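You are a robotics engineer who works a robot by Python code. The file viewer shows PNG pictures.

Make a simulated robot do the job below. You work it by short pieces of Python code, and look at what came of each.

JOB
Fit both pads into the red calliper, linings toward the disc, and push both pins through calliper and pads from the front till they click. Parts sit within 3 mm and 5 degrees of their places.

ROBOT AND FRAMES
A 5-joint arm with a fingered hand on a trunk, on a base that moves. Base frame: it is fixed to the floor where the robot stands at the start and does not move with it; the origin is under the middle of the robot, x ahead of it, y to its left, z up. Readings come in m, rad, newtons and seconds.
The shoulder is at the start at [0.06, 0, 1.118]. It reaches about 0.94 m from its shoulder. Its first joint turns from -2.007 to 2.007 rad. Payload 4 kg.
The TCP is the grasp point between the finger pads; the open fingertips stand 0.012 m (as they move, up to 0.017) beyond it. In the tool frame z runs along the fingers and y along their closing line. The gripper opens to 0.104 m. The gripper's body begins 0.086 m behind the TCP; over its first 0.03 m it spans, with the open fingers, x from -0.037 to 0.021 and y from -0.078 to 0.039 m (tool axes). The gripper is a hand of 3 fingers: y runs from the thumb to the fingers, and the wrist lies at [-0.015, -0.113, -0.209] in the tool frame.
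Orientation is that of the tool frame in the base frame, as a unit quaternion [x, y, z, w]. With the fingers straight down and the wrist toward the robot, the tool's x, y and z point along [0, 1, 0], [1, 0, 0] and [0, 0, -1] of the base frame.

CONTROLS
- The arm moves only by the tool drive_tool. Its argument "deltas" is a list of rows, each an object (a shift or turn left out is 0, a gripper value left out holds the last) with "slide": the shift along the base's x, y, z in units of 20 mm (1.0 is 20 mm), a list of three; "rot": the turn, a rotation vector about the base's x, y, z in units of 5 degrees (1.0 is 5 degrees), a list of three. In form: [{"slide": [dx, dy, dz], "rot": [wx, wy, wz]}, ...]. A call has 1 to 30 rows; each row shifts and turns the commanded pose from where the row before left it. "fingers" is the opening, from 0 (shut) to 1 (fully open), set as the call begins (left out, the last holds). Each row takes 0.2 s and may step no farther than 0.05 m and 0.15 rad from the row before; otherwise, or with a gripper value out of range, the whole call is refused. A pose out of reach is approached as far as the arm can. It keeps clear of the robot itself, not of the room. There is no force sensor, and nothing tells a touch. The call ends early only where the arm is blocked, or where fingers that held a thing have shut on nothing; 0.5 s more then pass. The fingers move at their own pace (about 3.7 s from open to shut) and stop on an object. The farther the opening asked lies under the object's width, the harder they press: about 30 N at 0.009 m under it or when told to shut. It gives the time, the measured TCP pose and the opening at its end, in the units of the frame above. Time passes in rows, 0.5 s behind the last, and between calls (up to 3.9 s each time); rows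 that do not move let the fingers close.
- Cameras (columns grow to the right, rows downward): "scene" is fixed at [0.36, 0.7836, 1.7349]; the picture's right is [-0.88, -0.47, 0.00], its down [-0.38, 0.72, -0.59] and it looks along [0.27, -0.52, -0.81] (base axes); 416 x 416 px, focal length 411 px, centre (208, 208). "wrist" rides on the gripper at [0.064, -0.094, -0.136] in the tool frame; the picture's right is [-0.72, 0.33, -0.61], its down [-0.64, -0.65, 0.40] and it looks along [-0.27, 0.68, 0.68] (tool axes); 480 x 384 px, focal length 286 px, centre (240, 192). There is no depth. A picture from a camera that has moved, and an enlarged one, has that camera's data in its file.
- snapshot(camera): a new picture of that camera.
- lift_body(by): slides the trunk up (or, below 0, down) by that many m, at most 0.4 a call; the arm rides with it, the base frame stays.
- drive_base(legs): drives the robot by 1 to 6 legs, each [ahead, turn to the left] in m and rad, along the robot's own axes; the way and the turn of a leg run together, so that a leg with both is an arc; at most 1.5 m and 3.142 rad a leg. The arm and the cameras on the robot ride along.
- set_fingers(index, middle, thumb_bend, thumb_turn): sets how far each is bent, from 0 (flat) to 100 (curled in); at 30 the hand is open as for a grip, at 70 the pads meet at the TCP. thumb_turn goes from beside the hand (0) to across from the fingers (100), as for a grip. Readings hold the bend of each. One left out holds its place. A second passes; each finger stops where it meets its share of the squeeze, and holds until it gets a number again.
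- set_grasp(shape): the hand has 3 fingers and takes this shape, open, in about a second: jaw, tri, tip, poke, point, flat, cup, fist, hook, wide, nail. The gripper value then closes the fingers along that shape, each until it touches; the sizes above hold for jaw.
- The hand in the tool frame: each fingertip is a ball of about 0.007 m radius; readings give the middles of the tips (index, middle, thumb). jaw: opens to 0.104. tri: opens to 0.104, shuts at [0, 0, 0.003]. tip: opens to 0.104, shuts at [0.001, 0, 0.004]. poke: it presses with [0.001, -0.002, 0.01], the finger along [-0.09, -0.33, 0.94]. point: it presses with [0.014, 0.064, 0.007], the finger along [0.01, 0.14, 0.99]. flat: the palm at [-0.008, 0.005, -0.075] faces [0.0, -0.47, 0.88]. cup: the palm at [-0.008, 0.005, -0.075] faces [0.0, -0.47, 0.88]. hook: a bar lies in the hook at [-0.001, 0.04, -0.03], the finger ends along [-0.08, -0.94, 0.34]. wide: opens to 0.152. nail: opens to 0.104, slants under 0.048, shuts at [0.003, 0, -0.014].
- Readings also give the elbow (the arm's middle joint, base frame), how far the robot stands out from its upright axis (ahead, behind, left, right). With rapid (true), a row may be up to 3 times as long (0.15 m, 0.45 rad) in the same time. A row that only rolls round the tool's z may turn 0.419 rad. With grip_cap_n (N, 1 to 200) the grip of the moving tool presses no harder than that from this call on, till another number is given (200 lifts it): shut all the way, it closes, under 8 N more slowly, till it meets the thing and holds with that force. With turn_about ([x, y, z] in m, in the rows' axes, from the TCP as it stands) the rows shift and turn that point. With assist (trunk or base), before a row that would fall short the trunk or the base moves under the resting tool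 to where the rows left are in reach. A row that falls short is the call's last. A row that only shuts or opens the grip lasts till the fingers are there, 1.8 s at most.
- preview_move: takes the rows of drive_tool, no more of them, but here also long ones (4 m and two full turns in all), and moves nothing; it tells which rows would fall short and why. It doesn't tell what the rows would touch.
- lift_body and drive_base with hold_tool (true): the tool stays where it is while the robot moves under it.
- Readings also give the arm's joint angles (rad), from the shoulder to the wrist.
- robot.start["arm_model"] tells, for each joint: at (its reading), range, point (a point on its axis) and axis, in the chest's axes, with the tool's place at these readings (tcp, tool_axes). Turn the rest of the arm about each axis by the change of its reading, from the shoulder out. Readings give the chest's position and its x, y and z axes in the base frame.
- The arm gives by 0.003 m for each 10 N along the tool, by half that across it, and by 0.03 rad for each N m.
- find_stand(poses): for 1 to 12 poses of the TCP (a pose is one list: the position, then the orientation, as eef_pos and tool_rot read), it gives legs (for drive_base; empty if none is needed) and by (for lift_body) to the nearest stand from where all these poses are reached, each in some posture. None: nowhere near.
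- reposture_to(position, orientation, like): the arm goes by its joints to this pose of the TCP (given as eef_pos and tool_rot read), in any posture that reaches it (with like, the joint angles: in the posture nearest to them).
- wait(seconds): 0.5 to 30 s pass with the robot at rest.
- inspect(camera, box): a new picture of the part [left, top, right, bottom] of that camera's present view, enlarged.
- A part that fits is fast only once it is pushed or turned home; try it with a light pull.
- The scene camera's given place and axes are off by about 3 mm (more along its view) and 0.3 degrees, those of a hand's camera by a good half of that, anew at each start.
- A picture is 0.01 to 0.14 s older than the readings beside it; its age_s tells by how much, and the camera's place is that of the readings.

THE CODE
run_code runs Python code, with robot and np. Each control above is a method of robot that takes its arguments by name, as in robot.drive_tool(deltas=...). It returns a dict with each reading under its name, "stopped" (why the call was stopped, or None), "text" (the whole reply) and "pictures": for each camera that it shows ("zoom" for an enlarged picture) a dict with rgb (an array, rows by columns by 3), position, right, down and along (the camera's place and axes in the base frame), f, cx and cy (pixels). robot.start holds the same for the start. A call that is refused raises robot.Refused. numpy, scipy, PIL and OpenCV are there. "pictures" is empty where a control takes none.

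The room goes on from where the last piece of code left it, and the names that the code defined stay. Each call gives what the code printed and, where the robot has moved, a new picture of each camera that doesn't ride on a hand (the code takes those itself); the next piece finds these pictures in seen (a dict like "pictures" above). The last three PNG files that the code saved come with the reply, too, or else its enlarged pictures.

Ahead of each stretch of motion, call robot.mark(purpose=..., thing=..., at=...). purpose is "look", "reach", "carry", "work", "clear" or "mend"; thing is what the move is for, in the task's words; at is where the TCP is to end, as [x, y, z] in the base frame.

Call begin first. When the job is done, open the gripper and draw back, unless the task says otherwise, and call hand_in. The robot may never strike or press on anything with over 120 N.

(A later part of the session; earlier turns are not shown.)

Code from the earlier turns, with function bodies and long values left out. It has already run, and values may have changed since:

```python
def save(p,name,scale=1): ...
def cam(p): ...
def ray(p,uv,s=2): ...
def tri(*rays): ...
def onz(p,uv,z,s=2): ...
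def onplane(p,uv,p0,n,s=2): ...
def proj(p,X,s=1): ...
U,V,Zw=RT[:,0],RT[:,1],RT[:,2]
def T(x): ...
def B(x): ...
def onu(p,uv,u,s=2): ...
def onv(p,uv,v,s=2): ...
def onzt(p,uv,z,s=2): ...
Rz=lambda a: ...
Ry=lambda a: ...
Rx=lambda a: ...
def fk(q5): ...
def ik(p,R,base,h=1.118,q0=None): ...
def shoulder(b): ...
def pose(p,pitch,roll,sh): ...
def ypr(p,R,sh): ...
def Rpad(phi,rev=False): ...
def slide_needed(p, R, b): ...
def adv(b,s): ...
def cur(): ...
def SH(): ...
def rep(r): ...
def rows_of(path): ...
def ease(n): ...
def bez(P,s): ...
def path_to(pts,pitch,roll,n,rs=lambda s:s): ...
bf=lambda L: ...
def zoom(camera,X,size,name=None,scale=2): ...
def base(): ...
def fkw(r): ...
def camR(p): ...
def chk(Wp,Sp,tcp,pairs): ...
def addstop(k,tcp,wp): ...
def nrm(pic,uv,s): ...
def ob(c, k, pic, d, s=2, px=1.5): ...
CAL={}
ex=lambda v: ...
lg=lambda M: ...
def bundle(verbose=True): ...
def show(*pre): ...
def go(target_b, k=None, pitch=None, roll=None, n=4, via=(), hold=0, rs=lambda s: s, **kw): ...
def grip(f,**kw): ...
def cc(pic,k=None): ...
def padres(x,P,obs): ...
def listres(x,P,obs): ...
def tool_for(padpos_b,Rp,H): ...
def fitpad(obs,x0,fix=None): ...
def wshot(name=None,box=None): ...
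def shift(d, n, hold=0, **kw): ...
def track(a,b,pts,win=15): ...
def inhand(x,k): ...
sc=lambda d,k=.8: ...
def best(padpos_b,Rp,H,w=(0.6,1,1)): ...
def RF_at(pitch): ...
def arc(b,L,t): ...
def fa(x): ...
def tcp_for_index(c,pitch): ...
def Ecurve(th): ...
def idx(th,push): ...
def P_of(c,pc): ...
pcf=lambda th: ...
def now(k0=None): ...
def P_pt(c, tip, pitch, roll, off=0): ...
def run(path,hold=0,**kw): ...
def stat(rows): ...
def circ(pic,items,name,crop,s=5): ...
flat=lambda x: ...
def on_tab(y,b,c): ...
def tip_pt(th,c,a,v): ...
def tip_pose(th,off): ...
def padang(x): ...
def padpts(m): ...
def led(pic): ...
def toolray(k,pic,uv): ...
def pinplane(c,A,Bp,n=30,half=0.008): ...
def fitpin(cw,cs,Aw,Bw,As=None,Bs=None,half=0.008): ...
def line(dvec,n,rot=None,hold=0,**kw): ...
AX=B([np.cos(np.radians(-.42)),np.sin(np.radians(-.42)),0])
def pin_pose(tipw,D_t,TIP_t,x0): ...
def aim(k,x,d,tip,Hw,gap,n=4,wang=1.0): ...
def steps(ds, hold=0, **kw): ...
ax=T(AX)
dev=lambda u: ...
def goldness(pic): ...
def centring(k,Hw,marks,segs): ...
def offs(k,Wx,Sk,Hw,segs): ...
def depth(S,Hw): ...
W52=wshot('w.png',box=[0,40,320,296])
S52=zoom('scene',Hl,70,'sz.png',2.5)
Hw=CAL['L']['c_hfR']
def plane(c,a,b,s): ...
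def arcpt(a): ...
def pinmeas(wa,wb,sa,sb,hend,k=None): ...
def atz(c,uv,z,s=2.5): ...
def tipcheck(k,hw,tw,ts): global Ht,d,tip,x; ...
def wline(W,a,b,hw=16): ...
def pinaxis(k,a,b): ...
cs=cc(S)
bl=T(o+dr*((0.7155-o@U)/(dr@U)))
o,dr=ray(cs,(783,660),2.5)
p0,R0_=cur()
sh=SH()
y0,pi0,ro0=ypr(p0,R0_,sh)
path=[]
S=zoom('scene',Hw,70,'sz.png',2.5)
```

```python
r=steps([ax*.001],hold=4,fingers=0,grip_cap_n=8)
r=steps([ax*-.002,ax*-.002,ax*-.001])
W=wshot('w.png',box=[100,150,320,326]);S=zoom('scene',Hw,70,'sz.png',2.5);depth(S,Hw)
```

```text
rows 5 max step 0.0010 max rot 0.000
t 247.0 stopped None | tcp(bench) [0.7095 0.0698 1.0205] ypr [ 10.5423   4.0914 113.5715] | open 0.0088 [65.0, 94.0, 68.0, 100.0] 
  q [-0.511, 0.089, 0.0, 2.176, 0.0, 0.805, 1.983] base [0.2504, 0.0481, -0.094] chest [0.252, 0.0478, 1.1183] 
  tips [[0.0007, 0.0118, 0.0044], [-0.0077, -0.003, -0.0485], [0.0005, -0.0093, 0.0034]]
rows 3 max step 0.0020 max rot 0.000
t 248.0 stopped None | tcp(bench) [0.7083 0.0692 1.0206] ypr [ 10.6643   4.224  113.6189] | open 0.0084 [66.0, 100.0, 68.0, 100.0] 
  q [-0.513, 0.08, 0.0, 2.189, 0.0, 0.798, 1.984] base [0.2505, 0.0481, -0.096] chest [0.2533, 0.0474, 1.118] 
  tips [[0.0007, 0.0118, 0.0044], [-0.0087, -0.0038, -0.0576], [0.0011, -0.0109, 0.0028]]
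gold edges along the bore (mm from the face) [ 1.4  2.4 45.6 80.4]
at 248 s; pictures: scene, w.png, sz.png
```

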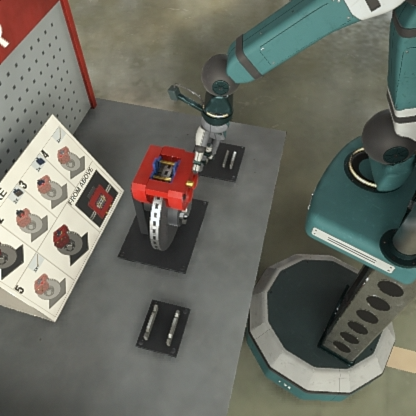

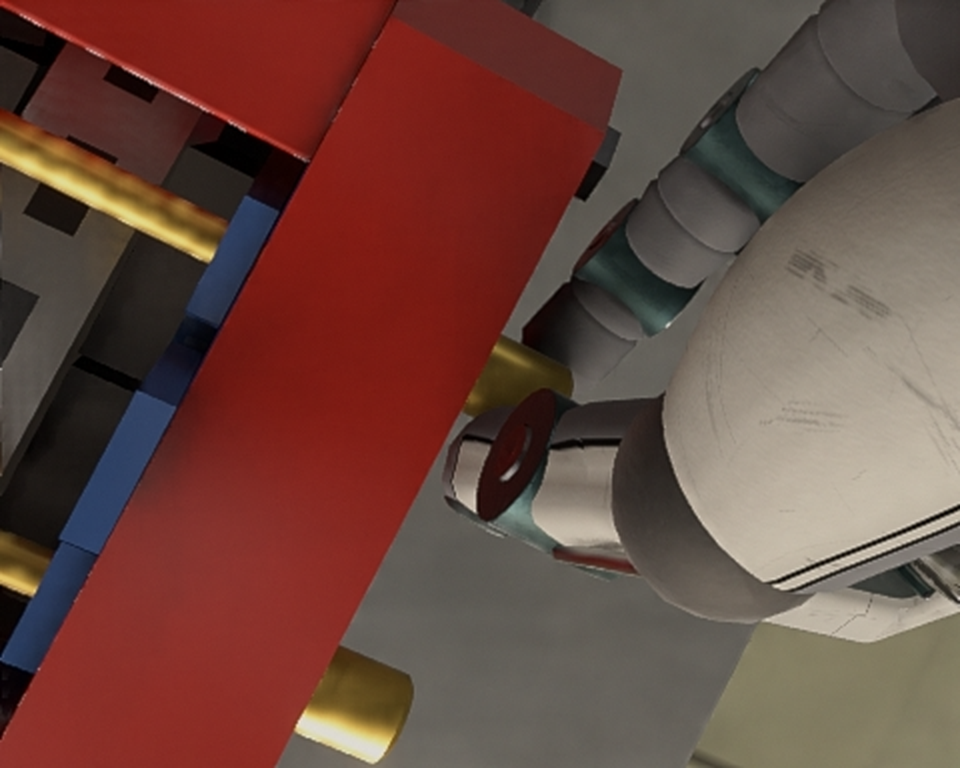

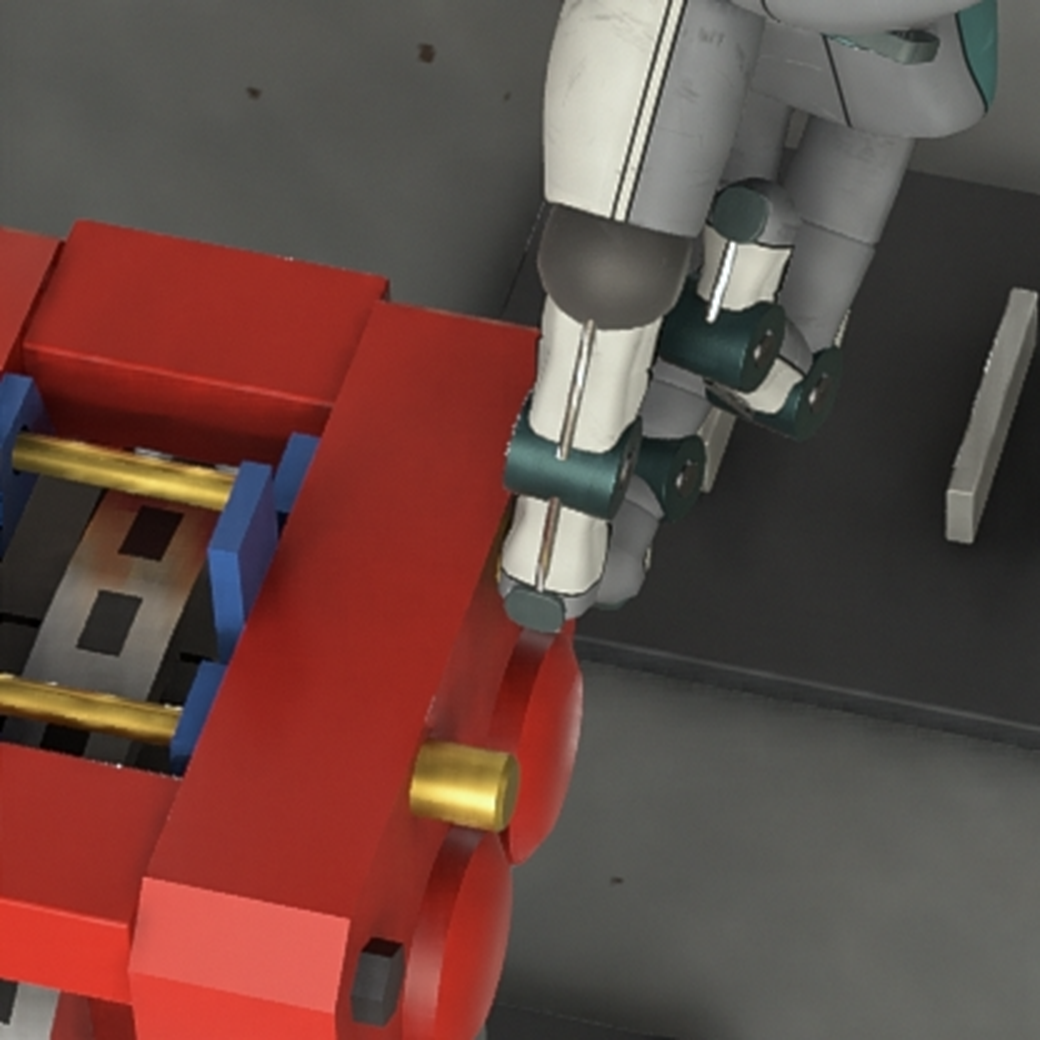

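```python
goal=B([0.62,0.07,1.065])
robot.mark(purpose='clear',thing='second pin',at=[float(v) for v in goal])
p0,R0_=cur()
path=path_to([p0-AX*0.05,goal],0.0,None,10)
path=[path[0],path[0]]+path
r=run(path,fingers=1.0,grip_cap_n=200)
W=wshot('w.png',box=[0,0,240,192]);S=zoom('scene',B([0.765,0.094,1.01]),80,'sz.png',2.5);depth(S,Hw);depth(S,CAL['L']['c_hfL'])
save(robot.start['pictures']['scene'],'start.png',1)
```

```text
rows 12 max step 0.0144 max rot 0.012
t 252.2 stopped None | tcp(bench) [0.6177 0.0703 1.0652] ypr [ 13.9003   0.0883 114.0248] | open 0.0988 [30.0, 93.0, 34.0, 97.0] 
  q [-0.569, -0.194, 0.0, 2.328, 0.0, 1.007, 1.988] base [0.2504, 0.0481, -0.096] chest [0.2525, 0.0472, 1.1182] 
  tips [[-0.0004, 0.0588, 0.0018], [-0.0087, -0.0051, -0.0468], [-0.0001, -0.0604, 0.0022]]
gold edges along the bore (mm from the face) [-14.4   2.4  45.6  80.4]
gold edges along the bore (mm from the face) [-14.8   2.4  39.2  80.4]
at 252 s; pictures: scene, w.png, sz.png, start.png
```

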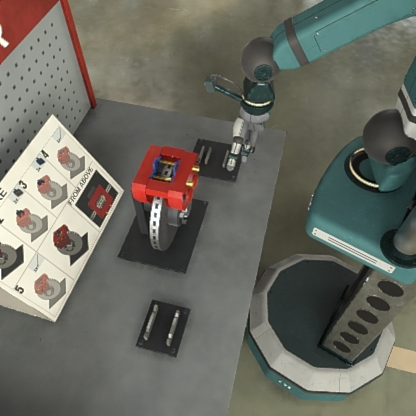

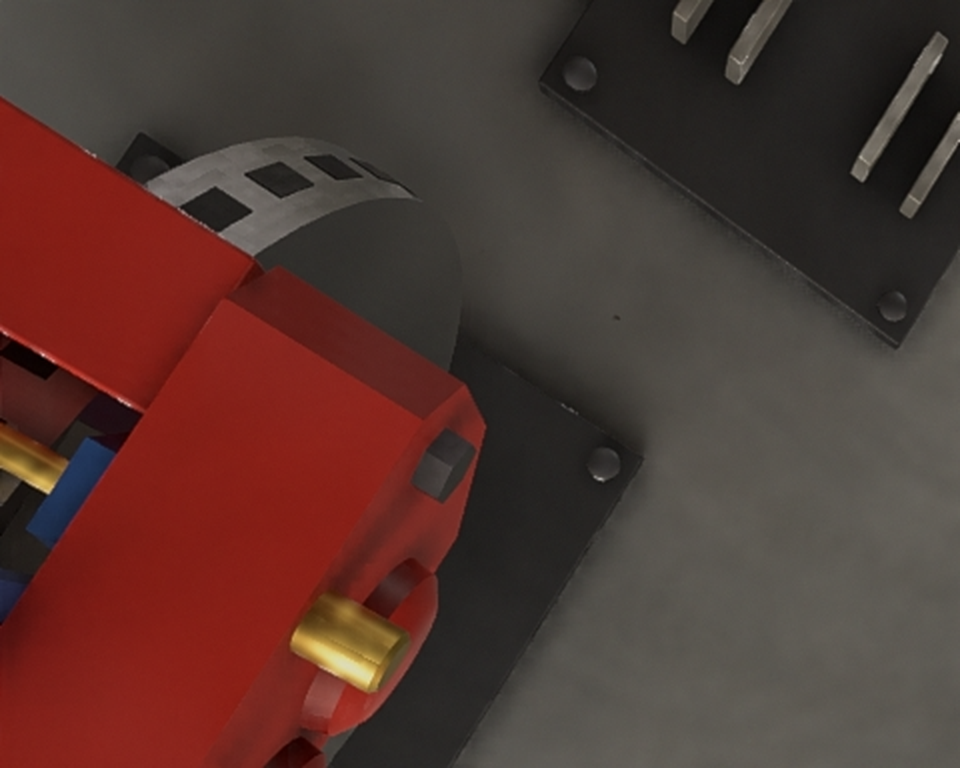

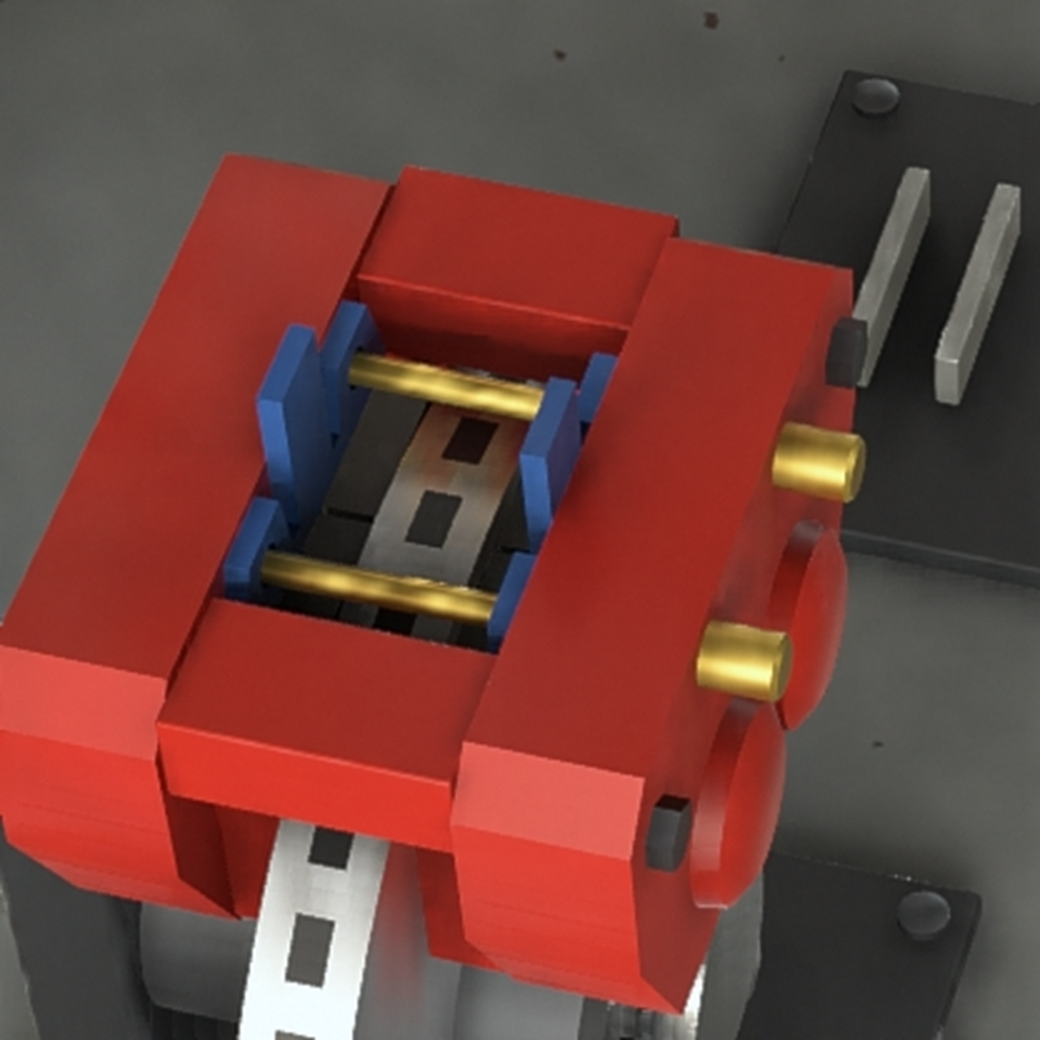

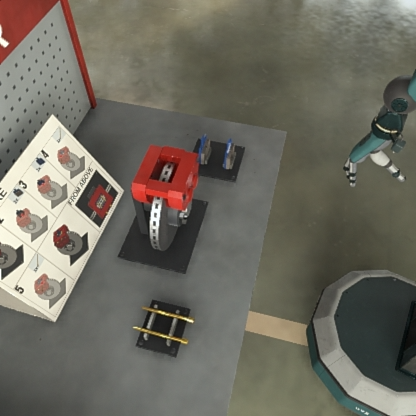

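Request:
hand_in()

```text
Handed in.
```

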